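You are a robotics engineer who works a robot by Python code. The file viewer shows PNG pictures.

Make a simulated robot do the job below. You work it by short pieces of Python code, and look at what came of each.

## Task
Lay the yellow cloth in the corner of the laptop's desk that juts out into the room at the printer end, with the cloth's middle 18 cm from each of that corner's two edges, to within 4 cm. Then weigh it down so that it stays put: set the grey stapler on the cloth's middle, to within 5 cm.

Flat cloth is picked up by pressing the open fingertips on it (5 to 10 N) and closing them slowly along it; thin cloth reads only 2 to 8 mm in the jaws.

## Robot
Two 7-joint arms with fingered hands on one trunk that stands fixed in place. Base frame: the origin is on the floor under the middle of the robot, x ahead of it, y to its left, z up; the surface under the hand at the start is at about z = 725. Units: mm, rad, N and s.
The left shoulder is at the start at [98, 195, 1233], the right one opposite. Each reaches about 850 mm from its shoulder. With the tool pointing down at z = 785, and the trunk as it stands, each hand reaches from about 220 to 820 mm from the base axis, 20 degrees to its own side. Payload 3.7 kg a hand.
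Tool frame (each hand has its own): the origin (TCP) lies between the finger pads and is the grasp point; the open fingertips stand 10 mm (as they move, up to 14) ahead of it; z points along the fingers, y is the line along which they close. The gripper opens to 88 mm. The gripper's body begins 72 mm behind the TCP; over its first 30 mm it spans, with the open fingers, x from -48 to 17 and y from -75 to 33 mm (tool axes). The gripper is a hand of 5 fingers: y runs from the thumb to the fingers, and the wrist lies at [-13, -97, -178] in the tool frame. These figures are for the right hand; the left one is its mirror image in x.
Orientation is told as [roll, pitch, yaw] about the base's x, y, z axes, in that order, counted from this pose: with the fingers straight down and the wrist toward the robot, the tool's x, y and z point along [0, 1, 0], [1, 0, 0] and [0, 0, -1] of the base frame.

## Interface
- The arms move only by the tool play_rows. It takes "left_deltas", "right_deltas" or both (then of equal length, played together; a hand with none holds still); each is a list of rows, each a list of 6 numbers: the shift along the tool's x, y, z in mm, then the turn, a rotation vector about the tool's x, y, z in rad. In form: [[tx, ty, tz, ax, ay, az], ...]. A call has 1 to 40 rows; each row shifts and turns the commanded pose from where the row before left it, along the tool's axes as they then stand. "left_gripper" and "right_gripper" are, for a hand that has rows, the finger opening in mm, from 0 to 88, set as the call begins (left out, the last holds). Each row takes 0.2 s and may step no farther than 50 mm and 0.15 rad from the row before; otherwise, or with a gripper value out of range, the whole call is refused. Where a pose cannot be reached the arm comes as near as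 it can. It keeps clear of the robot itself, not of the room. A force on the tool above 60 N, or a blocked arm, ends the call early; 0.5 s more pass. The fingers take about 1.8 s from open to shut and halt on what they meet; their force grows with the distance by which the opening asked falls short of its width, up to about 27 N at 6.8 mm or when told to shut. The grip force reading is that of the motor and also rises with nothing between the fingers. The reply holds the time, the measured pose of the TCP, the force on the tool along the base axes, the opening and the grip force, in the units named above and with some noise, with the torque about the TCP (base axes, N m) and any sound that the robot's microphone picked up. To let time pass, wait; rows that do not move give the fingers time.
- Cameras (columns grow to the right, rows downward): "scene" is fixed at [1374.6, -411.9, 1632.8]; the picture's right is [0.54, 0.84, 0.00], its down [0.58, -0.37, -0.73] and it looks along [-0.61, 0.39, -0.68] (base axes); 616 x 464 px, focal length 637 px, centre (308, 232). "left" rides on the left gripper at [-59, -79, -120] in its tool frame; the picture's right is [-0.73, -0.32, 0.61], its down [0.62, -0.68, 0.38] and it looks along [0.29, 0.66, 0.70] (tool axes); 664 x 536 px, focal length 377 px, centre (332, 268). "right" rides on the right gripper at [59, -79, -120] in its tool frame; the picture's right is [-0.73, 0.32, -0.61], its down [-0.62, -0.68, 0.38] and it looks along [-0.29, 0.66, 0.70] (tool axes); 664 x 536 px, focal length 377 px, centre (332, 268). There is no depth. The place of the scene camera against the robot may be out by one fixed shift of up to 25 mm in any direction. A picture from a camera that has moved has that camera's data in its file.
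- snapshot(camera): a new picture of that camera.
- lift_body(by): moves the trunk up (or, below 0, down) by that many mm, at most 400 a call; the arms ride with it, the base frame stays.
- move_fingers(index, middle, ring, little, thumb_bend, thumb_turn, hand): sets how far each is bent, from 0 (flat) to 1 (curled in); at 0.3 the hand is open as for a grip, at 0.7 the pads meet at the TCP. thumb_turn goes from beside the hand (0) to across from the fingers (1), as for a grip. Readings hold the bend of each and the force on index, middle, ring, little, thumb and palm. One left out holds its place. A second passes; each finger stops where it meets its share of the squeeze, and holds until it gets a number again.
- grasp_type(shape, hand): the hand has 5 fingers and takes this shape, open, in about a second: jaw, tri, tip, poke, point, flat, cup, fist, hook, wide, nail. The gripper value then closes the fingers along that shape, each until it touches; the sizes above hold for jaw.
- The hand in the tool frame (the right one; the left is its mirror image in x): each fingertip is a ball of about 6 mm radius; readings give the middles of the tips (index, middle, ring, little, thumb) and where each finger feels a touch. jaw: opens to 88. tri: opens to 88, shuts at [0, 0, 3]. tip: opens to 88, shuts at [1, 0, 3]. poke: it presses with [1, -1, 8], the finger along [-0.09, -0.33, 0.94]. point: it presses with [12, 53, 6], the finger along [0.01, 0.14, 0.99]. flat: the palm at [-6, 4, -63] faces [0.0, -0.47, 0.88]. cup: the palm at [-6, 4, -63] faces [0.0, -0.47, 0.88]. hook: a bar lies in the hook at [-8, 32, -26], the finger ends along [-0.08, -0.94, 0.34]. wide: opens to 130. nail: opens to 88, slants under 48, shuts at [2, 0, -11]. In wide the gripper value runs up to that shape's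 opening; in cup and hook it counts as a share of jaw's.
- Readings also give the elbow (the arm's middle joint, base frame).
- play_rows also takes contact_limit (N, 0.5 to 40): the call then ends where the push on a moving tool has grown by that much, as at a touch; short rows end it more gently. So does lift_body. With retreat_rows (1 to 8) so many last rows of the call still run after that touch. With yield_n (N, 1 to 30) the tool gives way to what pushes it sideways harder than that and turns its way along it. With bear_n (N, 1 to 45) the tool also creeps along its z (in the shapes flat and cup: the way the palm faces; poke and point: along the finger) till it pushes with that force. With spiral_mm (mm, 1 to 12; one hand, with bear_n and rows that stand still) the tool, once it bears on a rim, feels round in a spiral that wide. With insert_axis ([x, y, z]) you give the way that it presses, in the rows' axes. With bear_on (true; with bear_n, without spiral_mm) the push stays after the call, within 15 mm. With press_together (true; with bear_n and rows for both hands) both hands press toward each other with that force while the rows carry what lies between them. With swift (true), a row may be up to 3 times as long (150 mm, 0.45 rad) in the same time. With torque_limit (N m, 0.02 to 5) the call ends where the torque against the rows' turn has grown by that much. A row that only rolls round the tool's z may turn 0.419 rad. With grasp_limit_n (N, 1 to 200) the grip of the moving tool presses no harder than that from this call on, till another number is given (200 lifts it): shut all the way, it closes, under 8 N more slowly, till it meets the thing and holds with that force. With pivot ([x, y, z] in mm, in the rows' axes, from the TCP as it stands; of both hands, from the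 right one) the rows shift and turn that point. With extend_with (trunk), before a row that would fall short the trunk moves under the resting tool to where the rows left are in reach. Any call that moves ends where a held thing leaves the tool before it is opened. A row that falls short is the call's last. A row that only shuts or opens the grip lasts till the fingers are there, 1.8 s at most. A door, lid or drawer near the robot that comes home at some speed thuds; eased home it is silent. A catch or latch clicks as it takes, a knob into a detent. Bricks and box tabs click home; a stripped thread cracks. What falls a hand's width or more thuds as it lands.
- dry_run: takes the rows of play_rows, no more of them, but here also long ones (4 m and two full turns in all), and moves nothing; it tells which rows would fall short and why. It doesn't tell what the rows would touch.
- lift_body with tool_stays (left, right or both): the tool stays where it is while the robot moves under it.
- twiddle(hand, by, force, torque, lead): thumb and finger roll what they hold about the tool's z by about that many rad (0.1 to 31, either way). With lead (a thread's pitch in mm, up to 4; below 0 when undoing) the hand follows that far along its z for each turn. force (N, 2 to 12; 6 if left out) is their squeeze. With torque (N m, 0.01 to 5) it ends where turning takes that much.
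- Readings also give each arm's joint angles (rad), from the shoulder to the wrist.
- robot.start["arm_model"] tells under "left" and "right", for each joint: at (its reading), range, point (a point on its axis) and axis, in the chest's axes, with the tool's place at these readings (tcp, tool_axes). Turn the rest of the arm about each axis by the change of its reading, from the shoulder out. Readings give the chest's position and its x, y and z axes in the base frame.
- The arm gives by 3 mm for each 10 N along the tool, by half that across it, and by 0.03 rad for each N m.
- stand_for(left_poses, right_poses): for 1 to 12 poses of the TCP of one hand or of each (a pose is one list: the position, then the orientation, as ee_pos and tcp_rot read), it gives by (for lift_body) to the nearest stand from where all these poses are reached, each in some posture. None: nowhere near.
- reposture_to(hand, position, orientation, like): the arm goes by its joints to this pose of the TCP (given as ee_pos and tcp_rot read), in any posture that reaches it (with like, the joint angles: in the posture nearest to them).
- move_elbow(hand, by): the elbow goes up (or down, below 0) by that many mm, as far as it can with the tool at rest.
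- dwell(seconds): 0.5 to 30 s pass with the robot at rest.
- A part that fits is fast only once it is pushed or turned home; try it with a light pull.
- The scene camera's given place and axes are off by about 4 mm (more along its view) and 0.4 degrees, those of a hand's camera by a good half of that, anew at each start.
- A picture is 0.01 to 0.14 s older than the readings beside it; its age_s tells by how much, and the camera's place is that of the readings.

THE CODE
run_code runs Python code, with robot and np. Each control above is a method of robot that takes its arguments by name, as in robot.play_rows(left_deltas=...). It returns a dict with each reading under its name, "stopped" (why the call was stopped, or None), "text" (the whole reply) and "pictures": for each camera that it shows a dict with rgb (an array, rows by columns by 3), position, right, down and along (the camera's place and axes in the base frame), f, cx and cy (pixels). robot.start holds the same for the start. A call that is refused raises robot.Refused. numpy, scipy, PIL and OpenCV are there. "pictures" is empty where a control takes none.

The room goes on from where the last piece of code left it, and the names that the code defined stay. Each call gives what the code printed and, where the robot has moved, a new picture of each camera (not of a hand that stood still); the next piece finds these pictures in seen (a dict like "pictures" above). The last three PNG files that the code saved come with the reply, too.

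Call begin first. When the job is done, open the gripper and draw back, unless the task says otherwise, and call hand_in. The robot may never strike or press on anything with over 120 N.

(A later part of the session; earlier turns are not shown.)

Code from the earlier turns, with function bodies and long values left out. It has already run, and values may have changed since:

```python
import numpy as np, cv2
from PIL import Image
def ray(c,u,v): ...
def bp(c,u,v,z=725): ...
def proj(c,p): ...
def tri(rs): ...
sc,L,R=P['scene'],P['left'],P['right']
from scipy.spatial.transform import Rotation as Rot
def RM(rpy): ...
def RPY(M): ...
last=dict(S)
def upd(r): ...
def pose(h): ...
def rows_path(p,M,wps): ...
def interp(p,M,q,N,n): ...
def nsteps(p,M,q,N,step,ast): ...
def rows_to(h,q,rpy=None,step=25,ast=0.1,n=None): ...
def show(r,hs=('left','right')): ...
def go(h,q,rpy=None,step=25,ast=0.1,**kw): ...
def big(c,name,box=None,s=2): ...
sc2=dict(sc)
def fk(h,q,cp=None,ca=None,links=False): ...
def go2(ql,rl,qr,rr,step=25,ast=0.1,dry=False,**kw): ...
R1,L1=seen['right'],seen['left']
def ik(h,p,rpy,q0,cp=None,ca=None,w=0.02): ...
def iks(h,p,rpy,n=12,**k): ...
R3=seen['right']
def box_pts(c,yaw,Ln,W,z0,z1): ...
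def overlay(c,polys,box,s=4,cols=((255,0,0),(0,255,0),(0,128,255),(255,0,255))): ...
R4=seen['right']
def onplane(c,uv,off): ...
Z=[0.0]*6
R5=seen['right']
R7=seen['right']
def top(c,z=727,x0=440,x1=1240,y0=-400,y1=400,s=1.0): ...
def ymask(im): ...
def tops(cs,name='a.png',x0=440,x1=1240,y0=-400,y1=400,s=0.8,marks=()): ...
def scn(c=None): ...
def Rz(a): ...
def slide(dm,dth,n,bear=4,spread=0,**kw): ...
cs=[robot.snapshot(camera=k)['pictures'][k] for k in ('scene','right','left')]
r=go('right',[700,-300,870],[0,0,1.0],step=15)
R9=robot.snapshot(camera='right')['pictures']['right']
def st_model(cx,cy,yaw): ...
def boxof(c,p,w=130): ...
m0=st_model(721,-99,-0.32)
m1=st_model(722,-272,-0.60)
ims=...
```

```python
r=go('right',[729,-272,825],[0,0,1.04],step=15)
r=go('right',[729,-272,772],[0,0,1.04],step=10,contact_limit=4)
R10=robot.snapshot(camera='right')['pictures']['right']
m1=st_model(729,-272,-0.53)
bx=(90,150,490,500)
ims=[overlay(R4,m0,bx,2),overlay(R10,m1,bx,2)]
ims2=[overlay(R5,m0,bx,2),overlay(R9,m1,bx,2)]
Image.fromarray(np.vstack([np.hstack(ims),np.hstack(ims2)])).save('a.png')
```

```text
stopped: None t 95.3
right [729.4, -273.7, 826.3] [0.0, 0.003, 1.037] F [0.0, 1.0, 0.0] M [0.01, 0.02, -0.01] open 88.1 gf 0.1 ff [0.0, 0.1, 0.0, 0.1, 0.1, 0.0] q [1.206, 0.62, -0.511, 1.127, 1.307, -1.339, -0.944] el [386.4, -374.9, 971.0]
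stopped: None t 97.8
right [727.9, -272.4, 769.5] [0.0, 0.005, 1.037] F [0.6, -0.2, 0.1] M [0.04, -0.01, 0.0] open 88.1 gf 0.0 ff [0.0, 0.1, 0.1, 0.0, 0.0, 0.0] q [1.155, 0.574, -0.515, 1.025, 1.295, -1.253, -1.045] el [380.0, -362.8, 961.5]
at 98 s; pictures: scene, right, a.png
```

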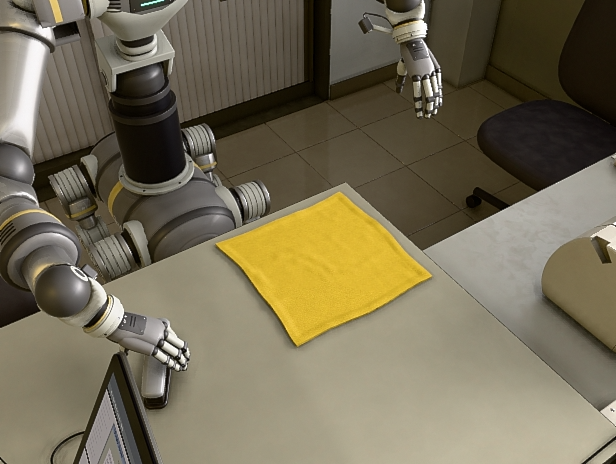

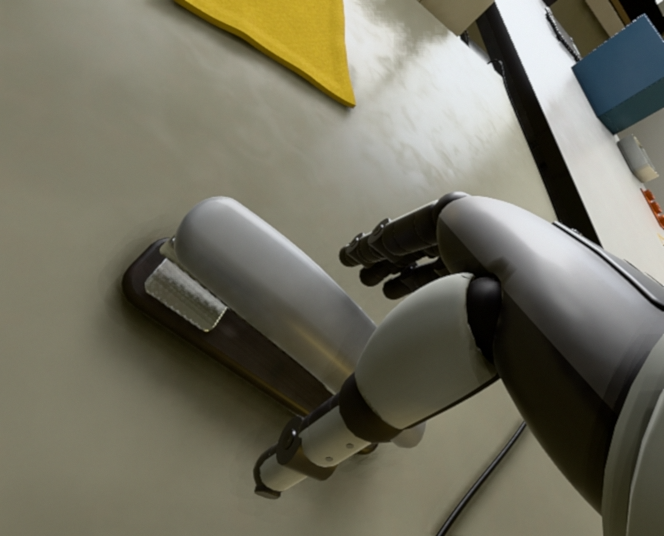

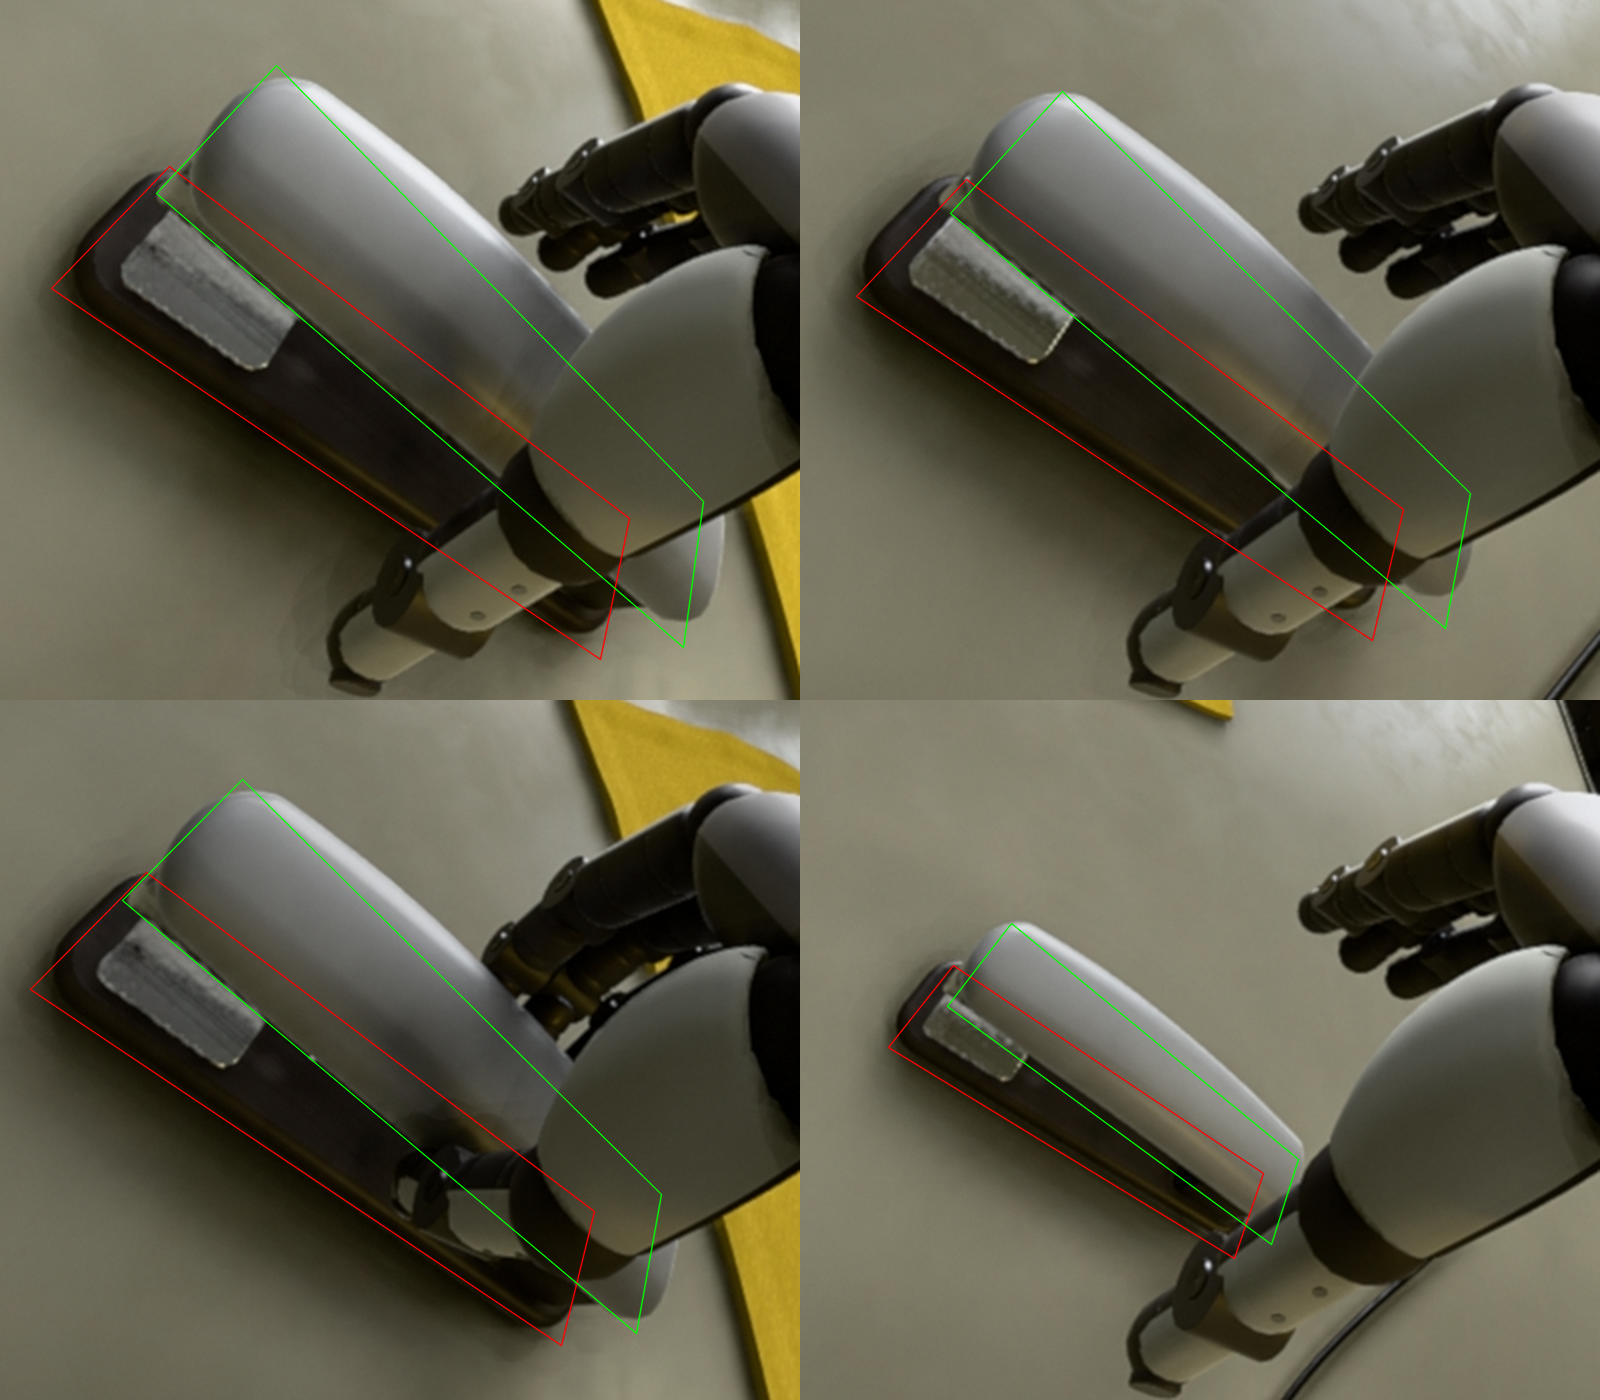

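```python
p,M=pose('right')
N=RM([0,0,1.06])@Rot.from_rotvec([0,0.12,0]).as_matrix();G=list(RPY(N));print(G)
tgt=p+RM([0,0,1.06])@np.array([-4.5,0.5,0]);tgt[2]=774.5
r=go('right',tgt,G,step=3,ast=0.03)
r=upd(robot.play_rows(right_deltas=[Z]*10,right_gripper=0,grasp_limit_n=11))
def hand(r):
    for k in ('ee_pos','tcp_rot','mean force','moment','opening','grip_force','finger forces','fingertips','touch'): print(k,r.get('right_'+k))
hand(r)
```

```text
[np.float64(0.12000000000000005), np.float64(0.0), np.float64(1.06)]
stopped: None t 101.1
right [730.9, -274.2, 776.0] [0.114, -0.004, 1.063] F [0.7, 0.0, -0.4] M [0.0, 0.03, 0.02] open 88.1 gf 0.1 ff [0.0, 0.0, 0.0, 0.1, 0.0, 0.0] q [1.265, 0.515, -0.517, 0.806, 1.347, -1.358, -1.129] el [408.8, -346.6, 978.5]
ee_pos [730.5, -274.7, 775.5]
tcp_rot [0.114, -0.004, 1.063]
mean force [0.08, 0.02, 0.12]
moment [0.02, 0.0, 0.0]
opening 30.4
grip_force 10.9
finger forces [5.1, 3.1, 1.4, 0.0, 10.0, 0.1]
fingertips [[4.4, 24.3, 3.1], [-9.4, 22.5, 3.2], [-23.0, 23.1, 0.3], [-35.5, 20.5, -9.8], [-0.4, -20.6, 3.5]]
touch [[6.4, 20.2, 3.1], [-9.7, 19.3, 3.0], [-23.2, 19.3, 2.7], None, [-0.6, -16.4, 3.4]]
at 106 s; pictures: scene, right
```

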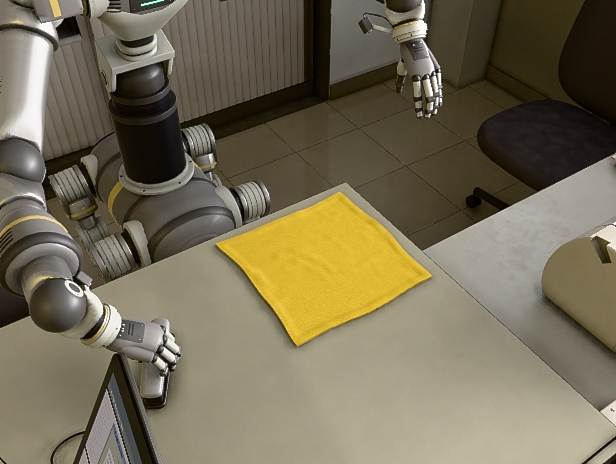

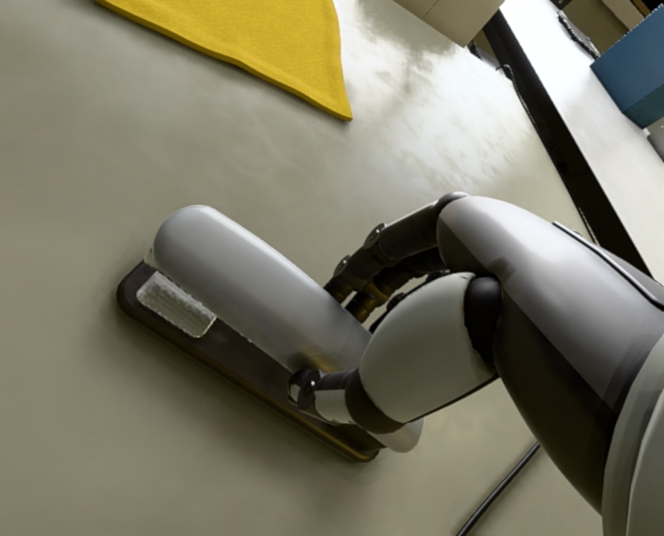

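```python
R11=seen['right'];zg=last['right_ee_pos'][2]
p,M=pose('right')
r=go('right',p+[0,0,15],None,step=3)
r=upd(robot.dwell(seconds=0.6));hand(r)
Ra=robot.snapshot(camera='right')['pictures']['right']
r=upd(robot.dwell(seconds=2));hand(r)
Rb=robot.snapshot(camera='right')['pictures']['right']
def shift(a,b,boxes=((140,265,215,340),(150,200,230,270),(385,415,428,458))):
    out=[]
    for x0,y0,x1,y1 in boxes:
        A=cv2.cvtColor(a['rgb'],cv2.COLOR_RGB2GRAY)[y0:y1,x0:x1];B=cv2.cvtColor(b['rgb'],cv2.COLOR_RGB2GRAY)[y0-25:y1+25,x0-25:x1+25]
        m=cv2.matchTemplate(B,A,cv2.TM_CCOEFF_NORMED);_,v,_,l=cv2.minMaxLoc(m);out.append((l[0]-25,l[1]-25,round(v,2)))
    return out
print(shift(R11,Ra),shift(R11,Rb))
```

```text
stopped: None t 109.4
right [733.1, -273.9, 789.8] [0.114, -0.002, 1.061] F [-0.1, 0.1, -2.5] M [-0.04, 0.0, 0.01] open 30.1 gf 10.6 ff [5.2, 3.2, 1.3, 0.1, 9.8, 0.1] q [1.267, 0.532, -0.513, 0.853, 1.347, -1.381, -1.091] el [405.8, -354.0, 982.8]
ee_pos [733.2, -273.7, 789.6]
tcp_rot [0.114, -0.002, 1.061]
mean force [0.22, -0.05, -2.29]
moment [0.01, 0.03, 0.02]
opening 31.1
grip_force 10.8
finger forces [5.2, 3.3, 1.3, 0.0, 9.9, 0.0]
fingertips [[4.4, 24.3, 3.1], [-8.6, 24.1, 3.8], [-22.6, 22.9, -0.1], [-35.5, 20.5, -9.8], [0.6, -19.9, 2.0]]
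touch [[6.7, 20.5, 2.9], [-8.9, 20.6, 2.9], [-22.8, 18.3, 2.5], None, [-0.4, -16.3, 1.9]]
ee_pos [733.2, -273.7, 789.5]
tcp_rot [0.114, -0.002, 1.061]
mean force [0.0, -0.1, -2.28]
moment [-0.01, 0.04, 0.04]
opening 31.1
grip_force 10.9
finger forces [5.2, 3.4, 1.3, 0.0, 9.9, 0.0]
fingertips [[4.4, 24.3, 3.1], [-8.6, 24.1, 3.8], [-22.6, 22.9, -0.1], [-35.5, 20.5, -9.8], [0.6, -19.9, 2.0]]
touch [[5.8, 19.8, 2.6], [-9.0, 19.8, 3.4], [-22.6, 18.7, 1.7], None, [-0.1, -15.3, 2.4]]
[(-1, 0, 0.91), (0, 0, 1.0), (1, 1, 0.96)] [(-1, 0, 0.91), (0, 0, 1.0), (1, 1, 0.96)]
at 112 s; pictures: scene, right
```

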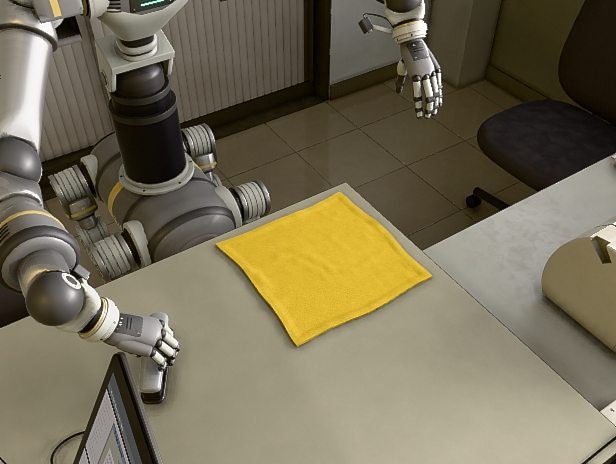

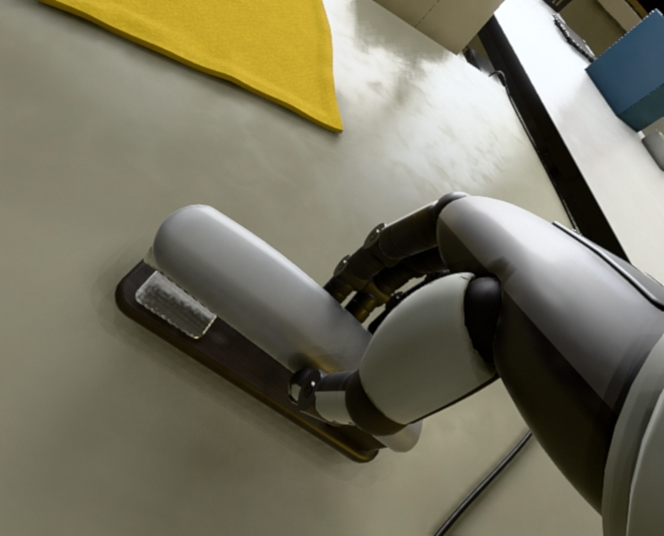

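```python
p,M=pose('right')
r=go('right',p+[0,0,18],None,step=5)
G2=[0.114,-0.003,1.2]
t=robot.dry_run(right_deltas=rows_to('right',[671,100,807],G2))['text'];print(t)
if 'fall short' not in t:
    r=go('right',[671,100,807],G2,step=13)
    r=upd(robot.dwell(seconds=0.6));hand(r)
    Rc=robot.snapshot(camera='right')['pictures']['right'];print(shift(R11,Rc))
```

```text
stopped: None t 115.2
right [731.9, -275.3, 806.7] [0.114, -0.004, 1.061] F [-0.5, -0.4, -2.3] M [-0.01, 0.01, -0.01] open 31.2 gf 11.6 ff [5.6, 3.2, 1.5, 0.0, 10.3, 0.0] q [1.276, 0.55, -0.508, 0.899, 1.347, -1.407, -1.054] el [404.5, -354.4, 985.6]
every row is in reach
right fingertips at the last pose, as now bent (base frame): [[674.0, 124.0, 807.0], [687.0, 119.0, 806.0], [701.0, 112.0, 807.0], [712.0, 106.0, 815.0], [662.0, 82.0, 808.0]]
stopped: None t 121.6
right [669.1, 100.7, 810.4] [0.121, -0.001, 1.196] F [-0.8, -0.2, -2.0] M [-0.01, -0.05, -0.01] open 31.1 gf 11.1 ff [5.1, 3.3, 1.5, 0.0, 9.9, 0.1] q [1.239, 0.059, -0.806, 1.199, 1.004, -1.251, -0.449] el [429.9, -193.3, 941.2]
ee_pos [668.8, 100.8, 810.5]
tcp_rot [0.121, -0.001, 1.196]
mean force [-0.01, -0.12, -2.0]
moment [-0.01, 0.01, 0.0]
opening 31.1
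grip_force 11.3
finger forces [5.1, 3.3, 1.5, 0.1, 9.9, 0.1]
fingertips [[5.1, 23.6, 3.3], [-8.8, 22.9, 3.6], [-24.4, 22.5, 1.1], [-35.5, 20.5, -9.8], [-0.2, -19.9, 1.5]]
touch [[4.8, 20.4, 2.4], [-8.9, 18.5, 3.3], [-22.9, 17.5, 2.4], None, [0.5, -15.8, 2.5]]
[(0, -1, 0.68), (2, -1, 0.96), (0, 2, 0.95)]
at 122 s; pictures: scene, right
```

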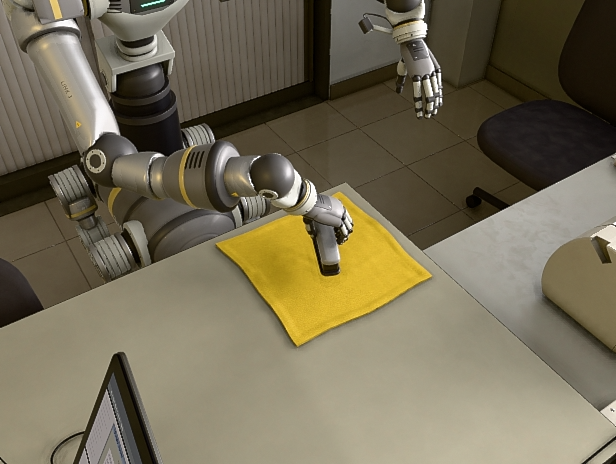

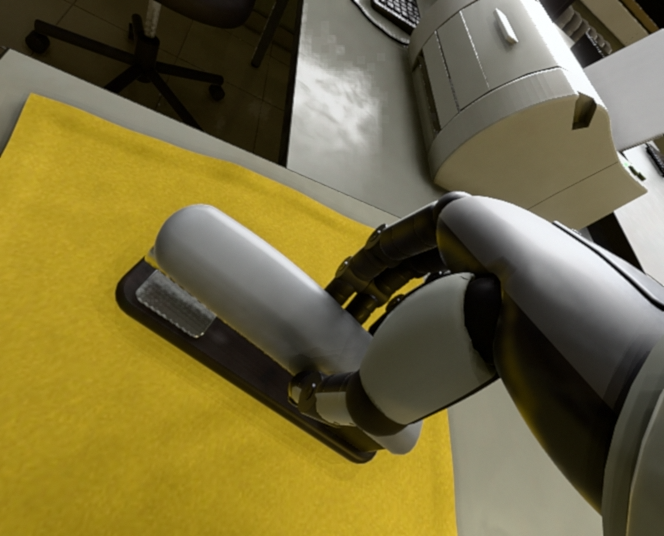

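```python
r=go('right',[670.5,100.5,785],G2,step=4)
for i in range(14):
    p,M=pose('right')
    r=upd(robot.play_rows(right_deltas=[list(M.T@np.array([0,0,-1.0]))+[0,0,0],Z,Z,Z,Z]))
    f=r['right_mean force'];print(r['right_ee_pos'],f,r['right_opening'],r['right_finger forces'],r['stopped'])
    if f[2]>-1.0 or r['right_opening']<28 or r['right_ee_pos'][2]<775: break
hand(r)
```

```text
stopped: None t 126.1
right [673.4, 99.9, 784.3] [0.114, -0.001, 1.206] F [-0.4, -0.4, -1.5] M [-0.01, 0.02, -0.02] open 31.1 gf 11.7 ff [5.0, 2.7, 1.6, 0.0, 9.4, 0.1] q [1.22, 0.047, -0.813, 1.136, 1.004, -1.204, -0.511] el [423.7, -189.4, 937.6]
[673.6, 98.5, 782.5] [-0.16, -0.07, -2.46] 31.1 [4.8, 2.7, 1.6, 0.1, 9.5, 0.1] None
[672.8, 100.0, 782.8] [0.28, 0.17, -2.12] 31.1 [4.9, 2.6, 1.5, 0.0, 9.4, 0.0] None
[673.5, 98.6, 781.4] [0.05, -0.02, -2.01] 31.2 [5.7, 2.4, 1.4, 0.1, 9.7, 0.0] None
[672.1, 100.0, 780.0] [0.1, 0.09, -1.64] 31.2 [5.7, 2.4, 1.7, 0.0, 9.6, 0.0] None
[672.0, 100.0, 779.5] [-0.28, 0.15, -1.37] 31.2 [5.8, 2.4, 1.7, 0.1, 9.7, 0.0] None
[673.5, 99.5, 779.4] [-0.2, 0.03, 0.68] 31.2 [5.7, 2.4, 1.9, 0.0, 10.1, 0.0] None
ee_pos [673.5, 99.5, 779.4]
tcp_rot [0.112, -0.002, 1.206]
mean force [-0.2, 0.03, 0.68]
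moment [0.0, 0.04, 0.02]
opening 31.2
grip_force 10.9
finger forces [5.7, 2.4, 1.9, 0.0, 10.1, 0.0]
fingertips [[4.5, 22.9, 3.0], [-8.8, 22.9, 3.6], [-23.9, 21.9, 0.3], [-35.5, 20.5, -9.8], [-0.2, -19.9, 1.5]]
touch [[5.1, 20.1, 3.3], [-9.1, 19.3, 3.0], [-22.1, 18.2, 2.0], None, [0.1, -16.2, 1.8]]
at 133 s; pictures: scene, right
```

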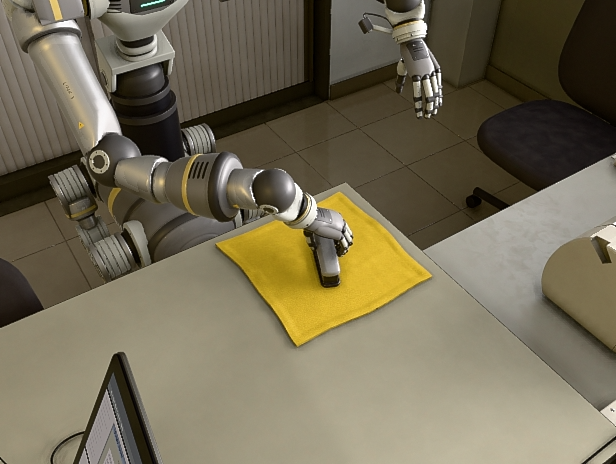

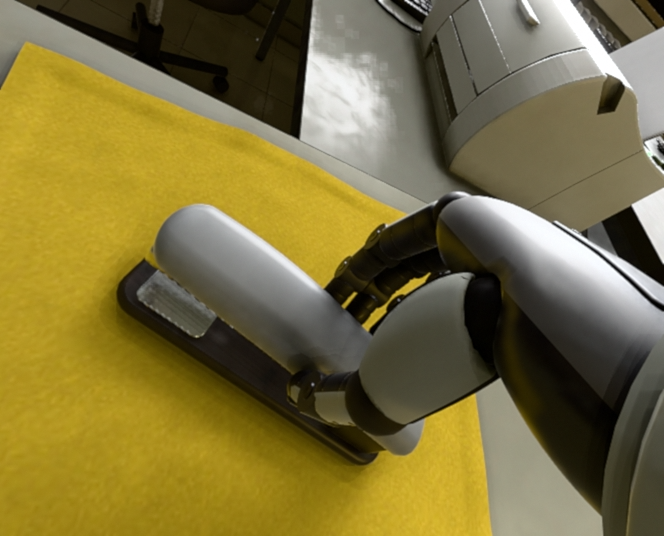

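```python
r=upd(robot.play_rows(right_deltas=[Z]*4,right_gripper=45));show(r,('right',))
r=upd(robot.play_rows(right_deltas=[Z]*5,right_gripper=88));show(r,('right',))
p,M=pose('right')
r=go('right',p+[0,0,80],None,step=10)
t=robot.dry_run(right_deltas=rows_to('right',[600,-130,970],[0,0,0.9]))['text'];print(t)
if 'fall short' not in t: r=go('right',[600,-130,970],[0,0,0.9],step=20)
r=upd(robot.dwell(seconds=2))
cs=[robot.snapshot(camera=k)['pictures'][k] for k in ('scene','right','left')]
tops([scn(cs[0]),cs[1],cs[2]],x0=440,x1=940,y0=-150,y1=350,s=1.0)
```

```text
stopped: None t 136.8
right [672.4, 100.3, 778.2] [0.112, -0.002, 1.204] F [0.7, -0.2, -0.3] M [0.01, -0.02, -0.01] open 45.6 gf 0.1 ff [0.0, 0.0, 0.0, 0.0, 0.0, 0.1] q [1.215, 0.042, -0.815, 1.122, 1.002, -1.192, -0.522] el [424.3, -187.2, 936.7]
stopped: None t 142.8
right [672.4, 100.3, 778.1] [0.112, -0.002, 1.204] F [0.6, -0.3, 0.0] M [-0.01, 0.0, 0.0] open 82.2 gf 0.1 ff [0.1, 0.0, 0.0, 0.0, 0.0, 0.0] q [1.215, 0.042, -0.815, 1.122, 1.002, -1.192, -0.522] el [424.3, -187.2, 936.7]
stopped: None t 144.8
right [672.8, 99.2, 858.4] [0.112, -0.001, 1.204] F [-0.6, -0.2, 0.6] M [-0.01, 0.02, -0.02] open 82.2 gf 0.0 ff [0.1, 0.0, 0.0, 0.1, 0.0, 0.1] q [1.302, 0.075, -0.803, 1.267, 1.033, -1.328, -0.386] el [438.3, -199.1, 960.0]
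every row is in reach
right fingertips at the last pose, as now bent (base frame): [[627.0, -88.0, 967.0], [638.0, -97.0, 966.0], [649.0, -105.0, 969.0], [658.0, -115.0, 985.0], [569.0, -169.0, 967.0]]
stopped: None t 148.1
right [600.5, -129.6, 968.1] [-0.004, -0.007, 0.902] F [0.0, 0.5, -0.4] M [-0.03, -0.03, 0.03] open 82.2 gf 0.1 ff [0.0, 0.0, 0.1, 0.0, 0.1, 0.1] q [1.136, 0.661, -0.478, 2.044, 1.145, -1.578, -0.028] el [366.2, -392.2, 965.4]
area cm2 852 centroid 667.0 98.0 x 507.0 823.0 y -63.0 258.0
area cm2 773 centroid 665.0 101.0 x 512.0 823.0 y -53.0 262.0
area cm2 431 centroid 720.0 158.0 x 538.0 826.0 y -11.0 260.0
at 150 s; pictures: scene, right, a.png
```

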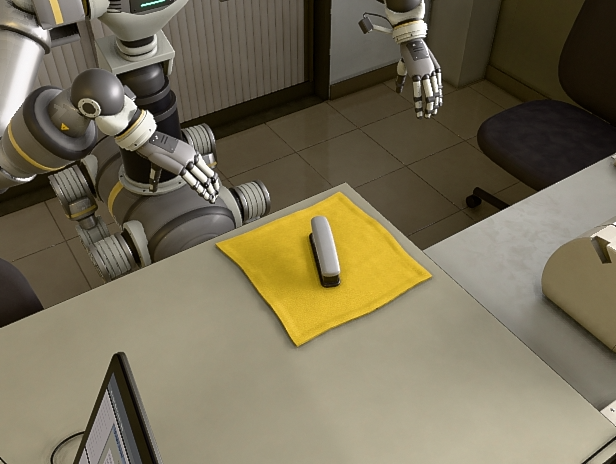

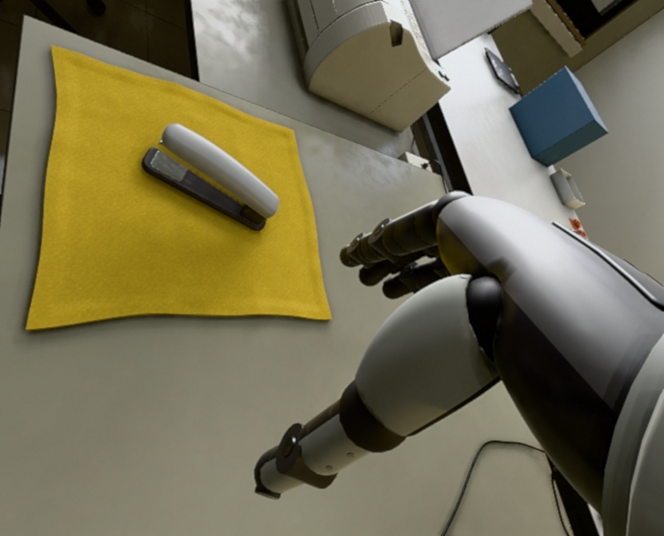

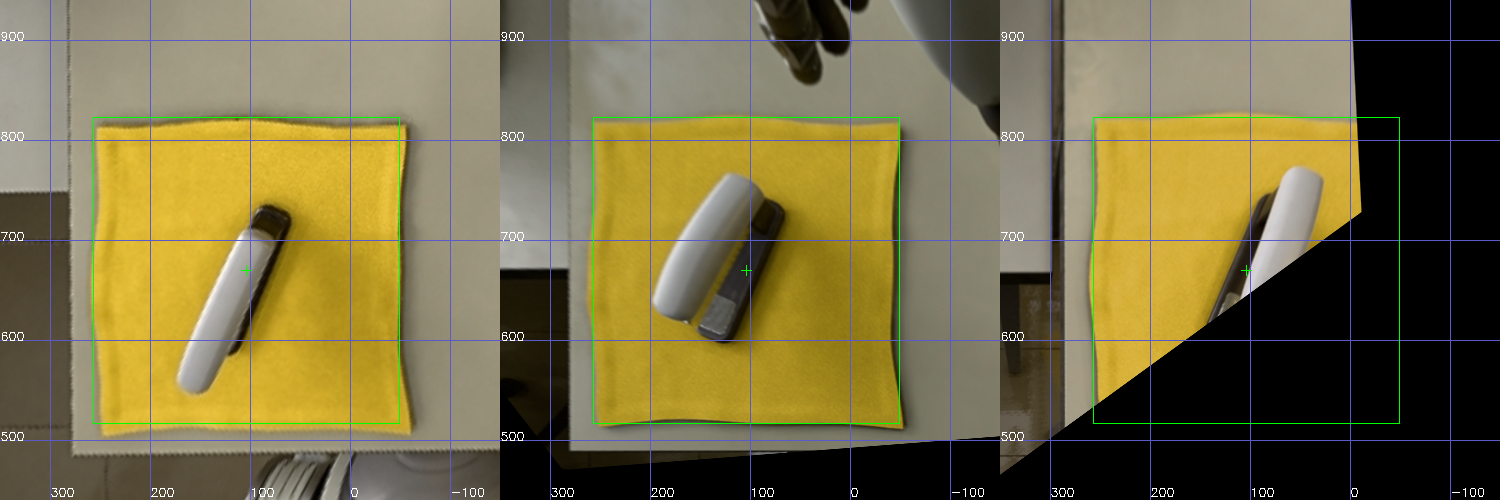

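```python
c=cs[1];s_=scn(cs[0])
for nm,cam,cor,cl in (('right',c,(22,15),((52,45),(294,129),(331,319),(26,330))),('scene',s_,(347,183),((340,192),(433,276),(297,346),(215,244)))):
    k=bp(cam,*cor,725);m=np.mean([bp(cam,*q,728) for q in cl],0)
    print(nm,'corner',k.round(),'cloth middle',m.round(),'from edges',round(m[0]-k[0]),round(k[1]-m[1]))
b=np.mean([bp(c,*q,735) for q in ((145,157),(262,223))],0);print('stapler base middle',b.round())
d=np.abs(cv2.GaussianBlur(sc['rgb'],(5,5),0).astype(int)-cv2.GaussianBlur(cs[0]['rgb'],(5,5),0).astype(int)).max(2)
Image.fromarray(np.hstack([sc['rgb'],cs[0]['rgb'],np.repeat(np.clip(d*3,0,255).astype(np.uint8)[...,None],3,2)])).save('a.png')
```

```text
right corner [489. 281. 725.] cloth middle [665. 101. 728.] from edges 177 179
scene corner [489. 280. 725.] cloth middle [663.  96. 728.] from edges 174 185
stapler base middle [665. 101. 735.]
at 150 s; pictures: a.png
```

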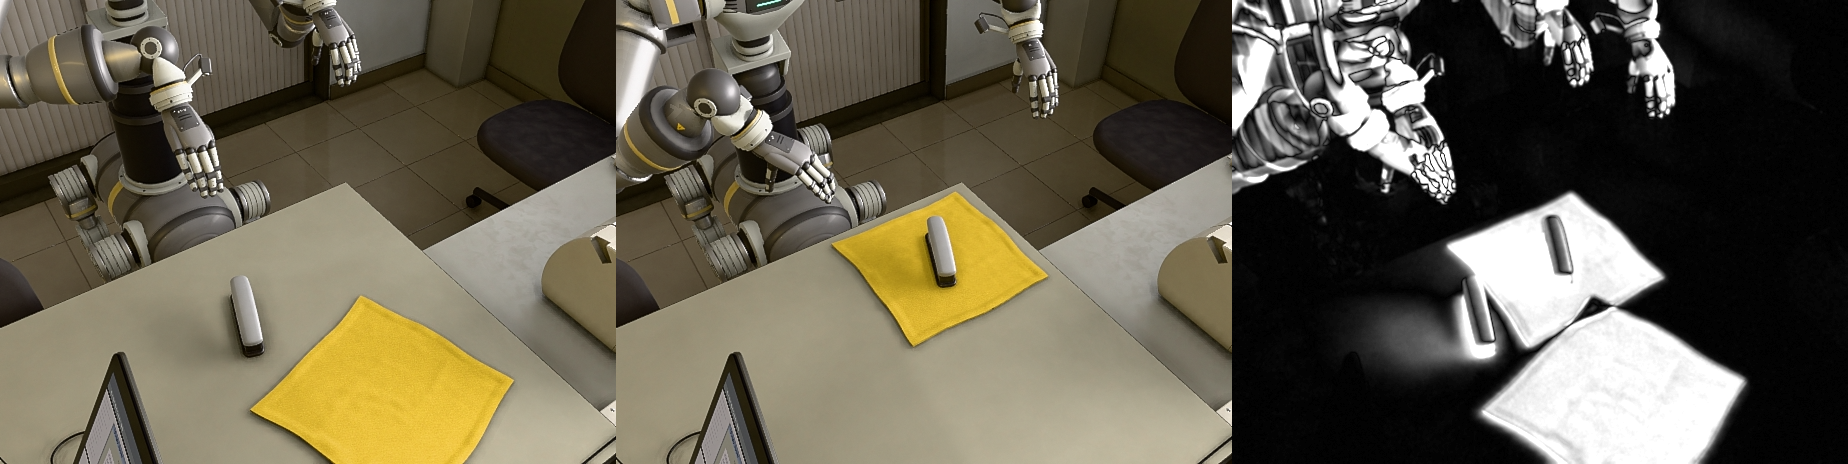

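Request:
hand_in()

```text
Handed in.
```

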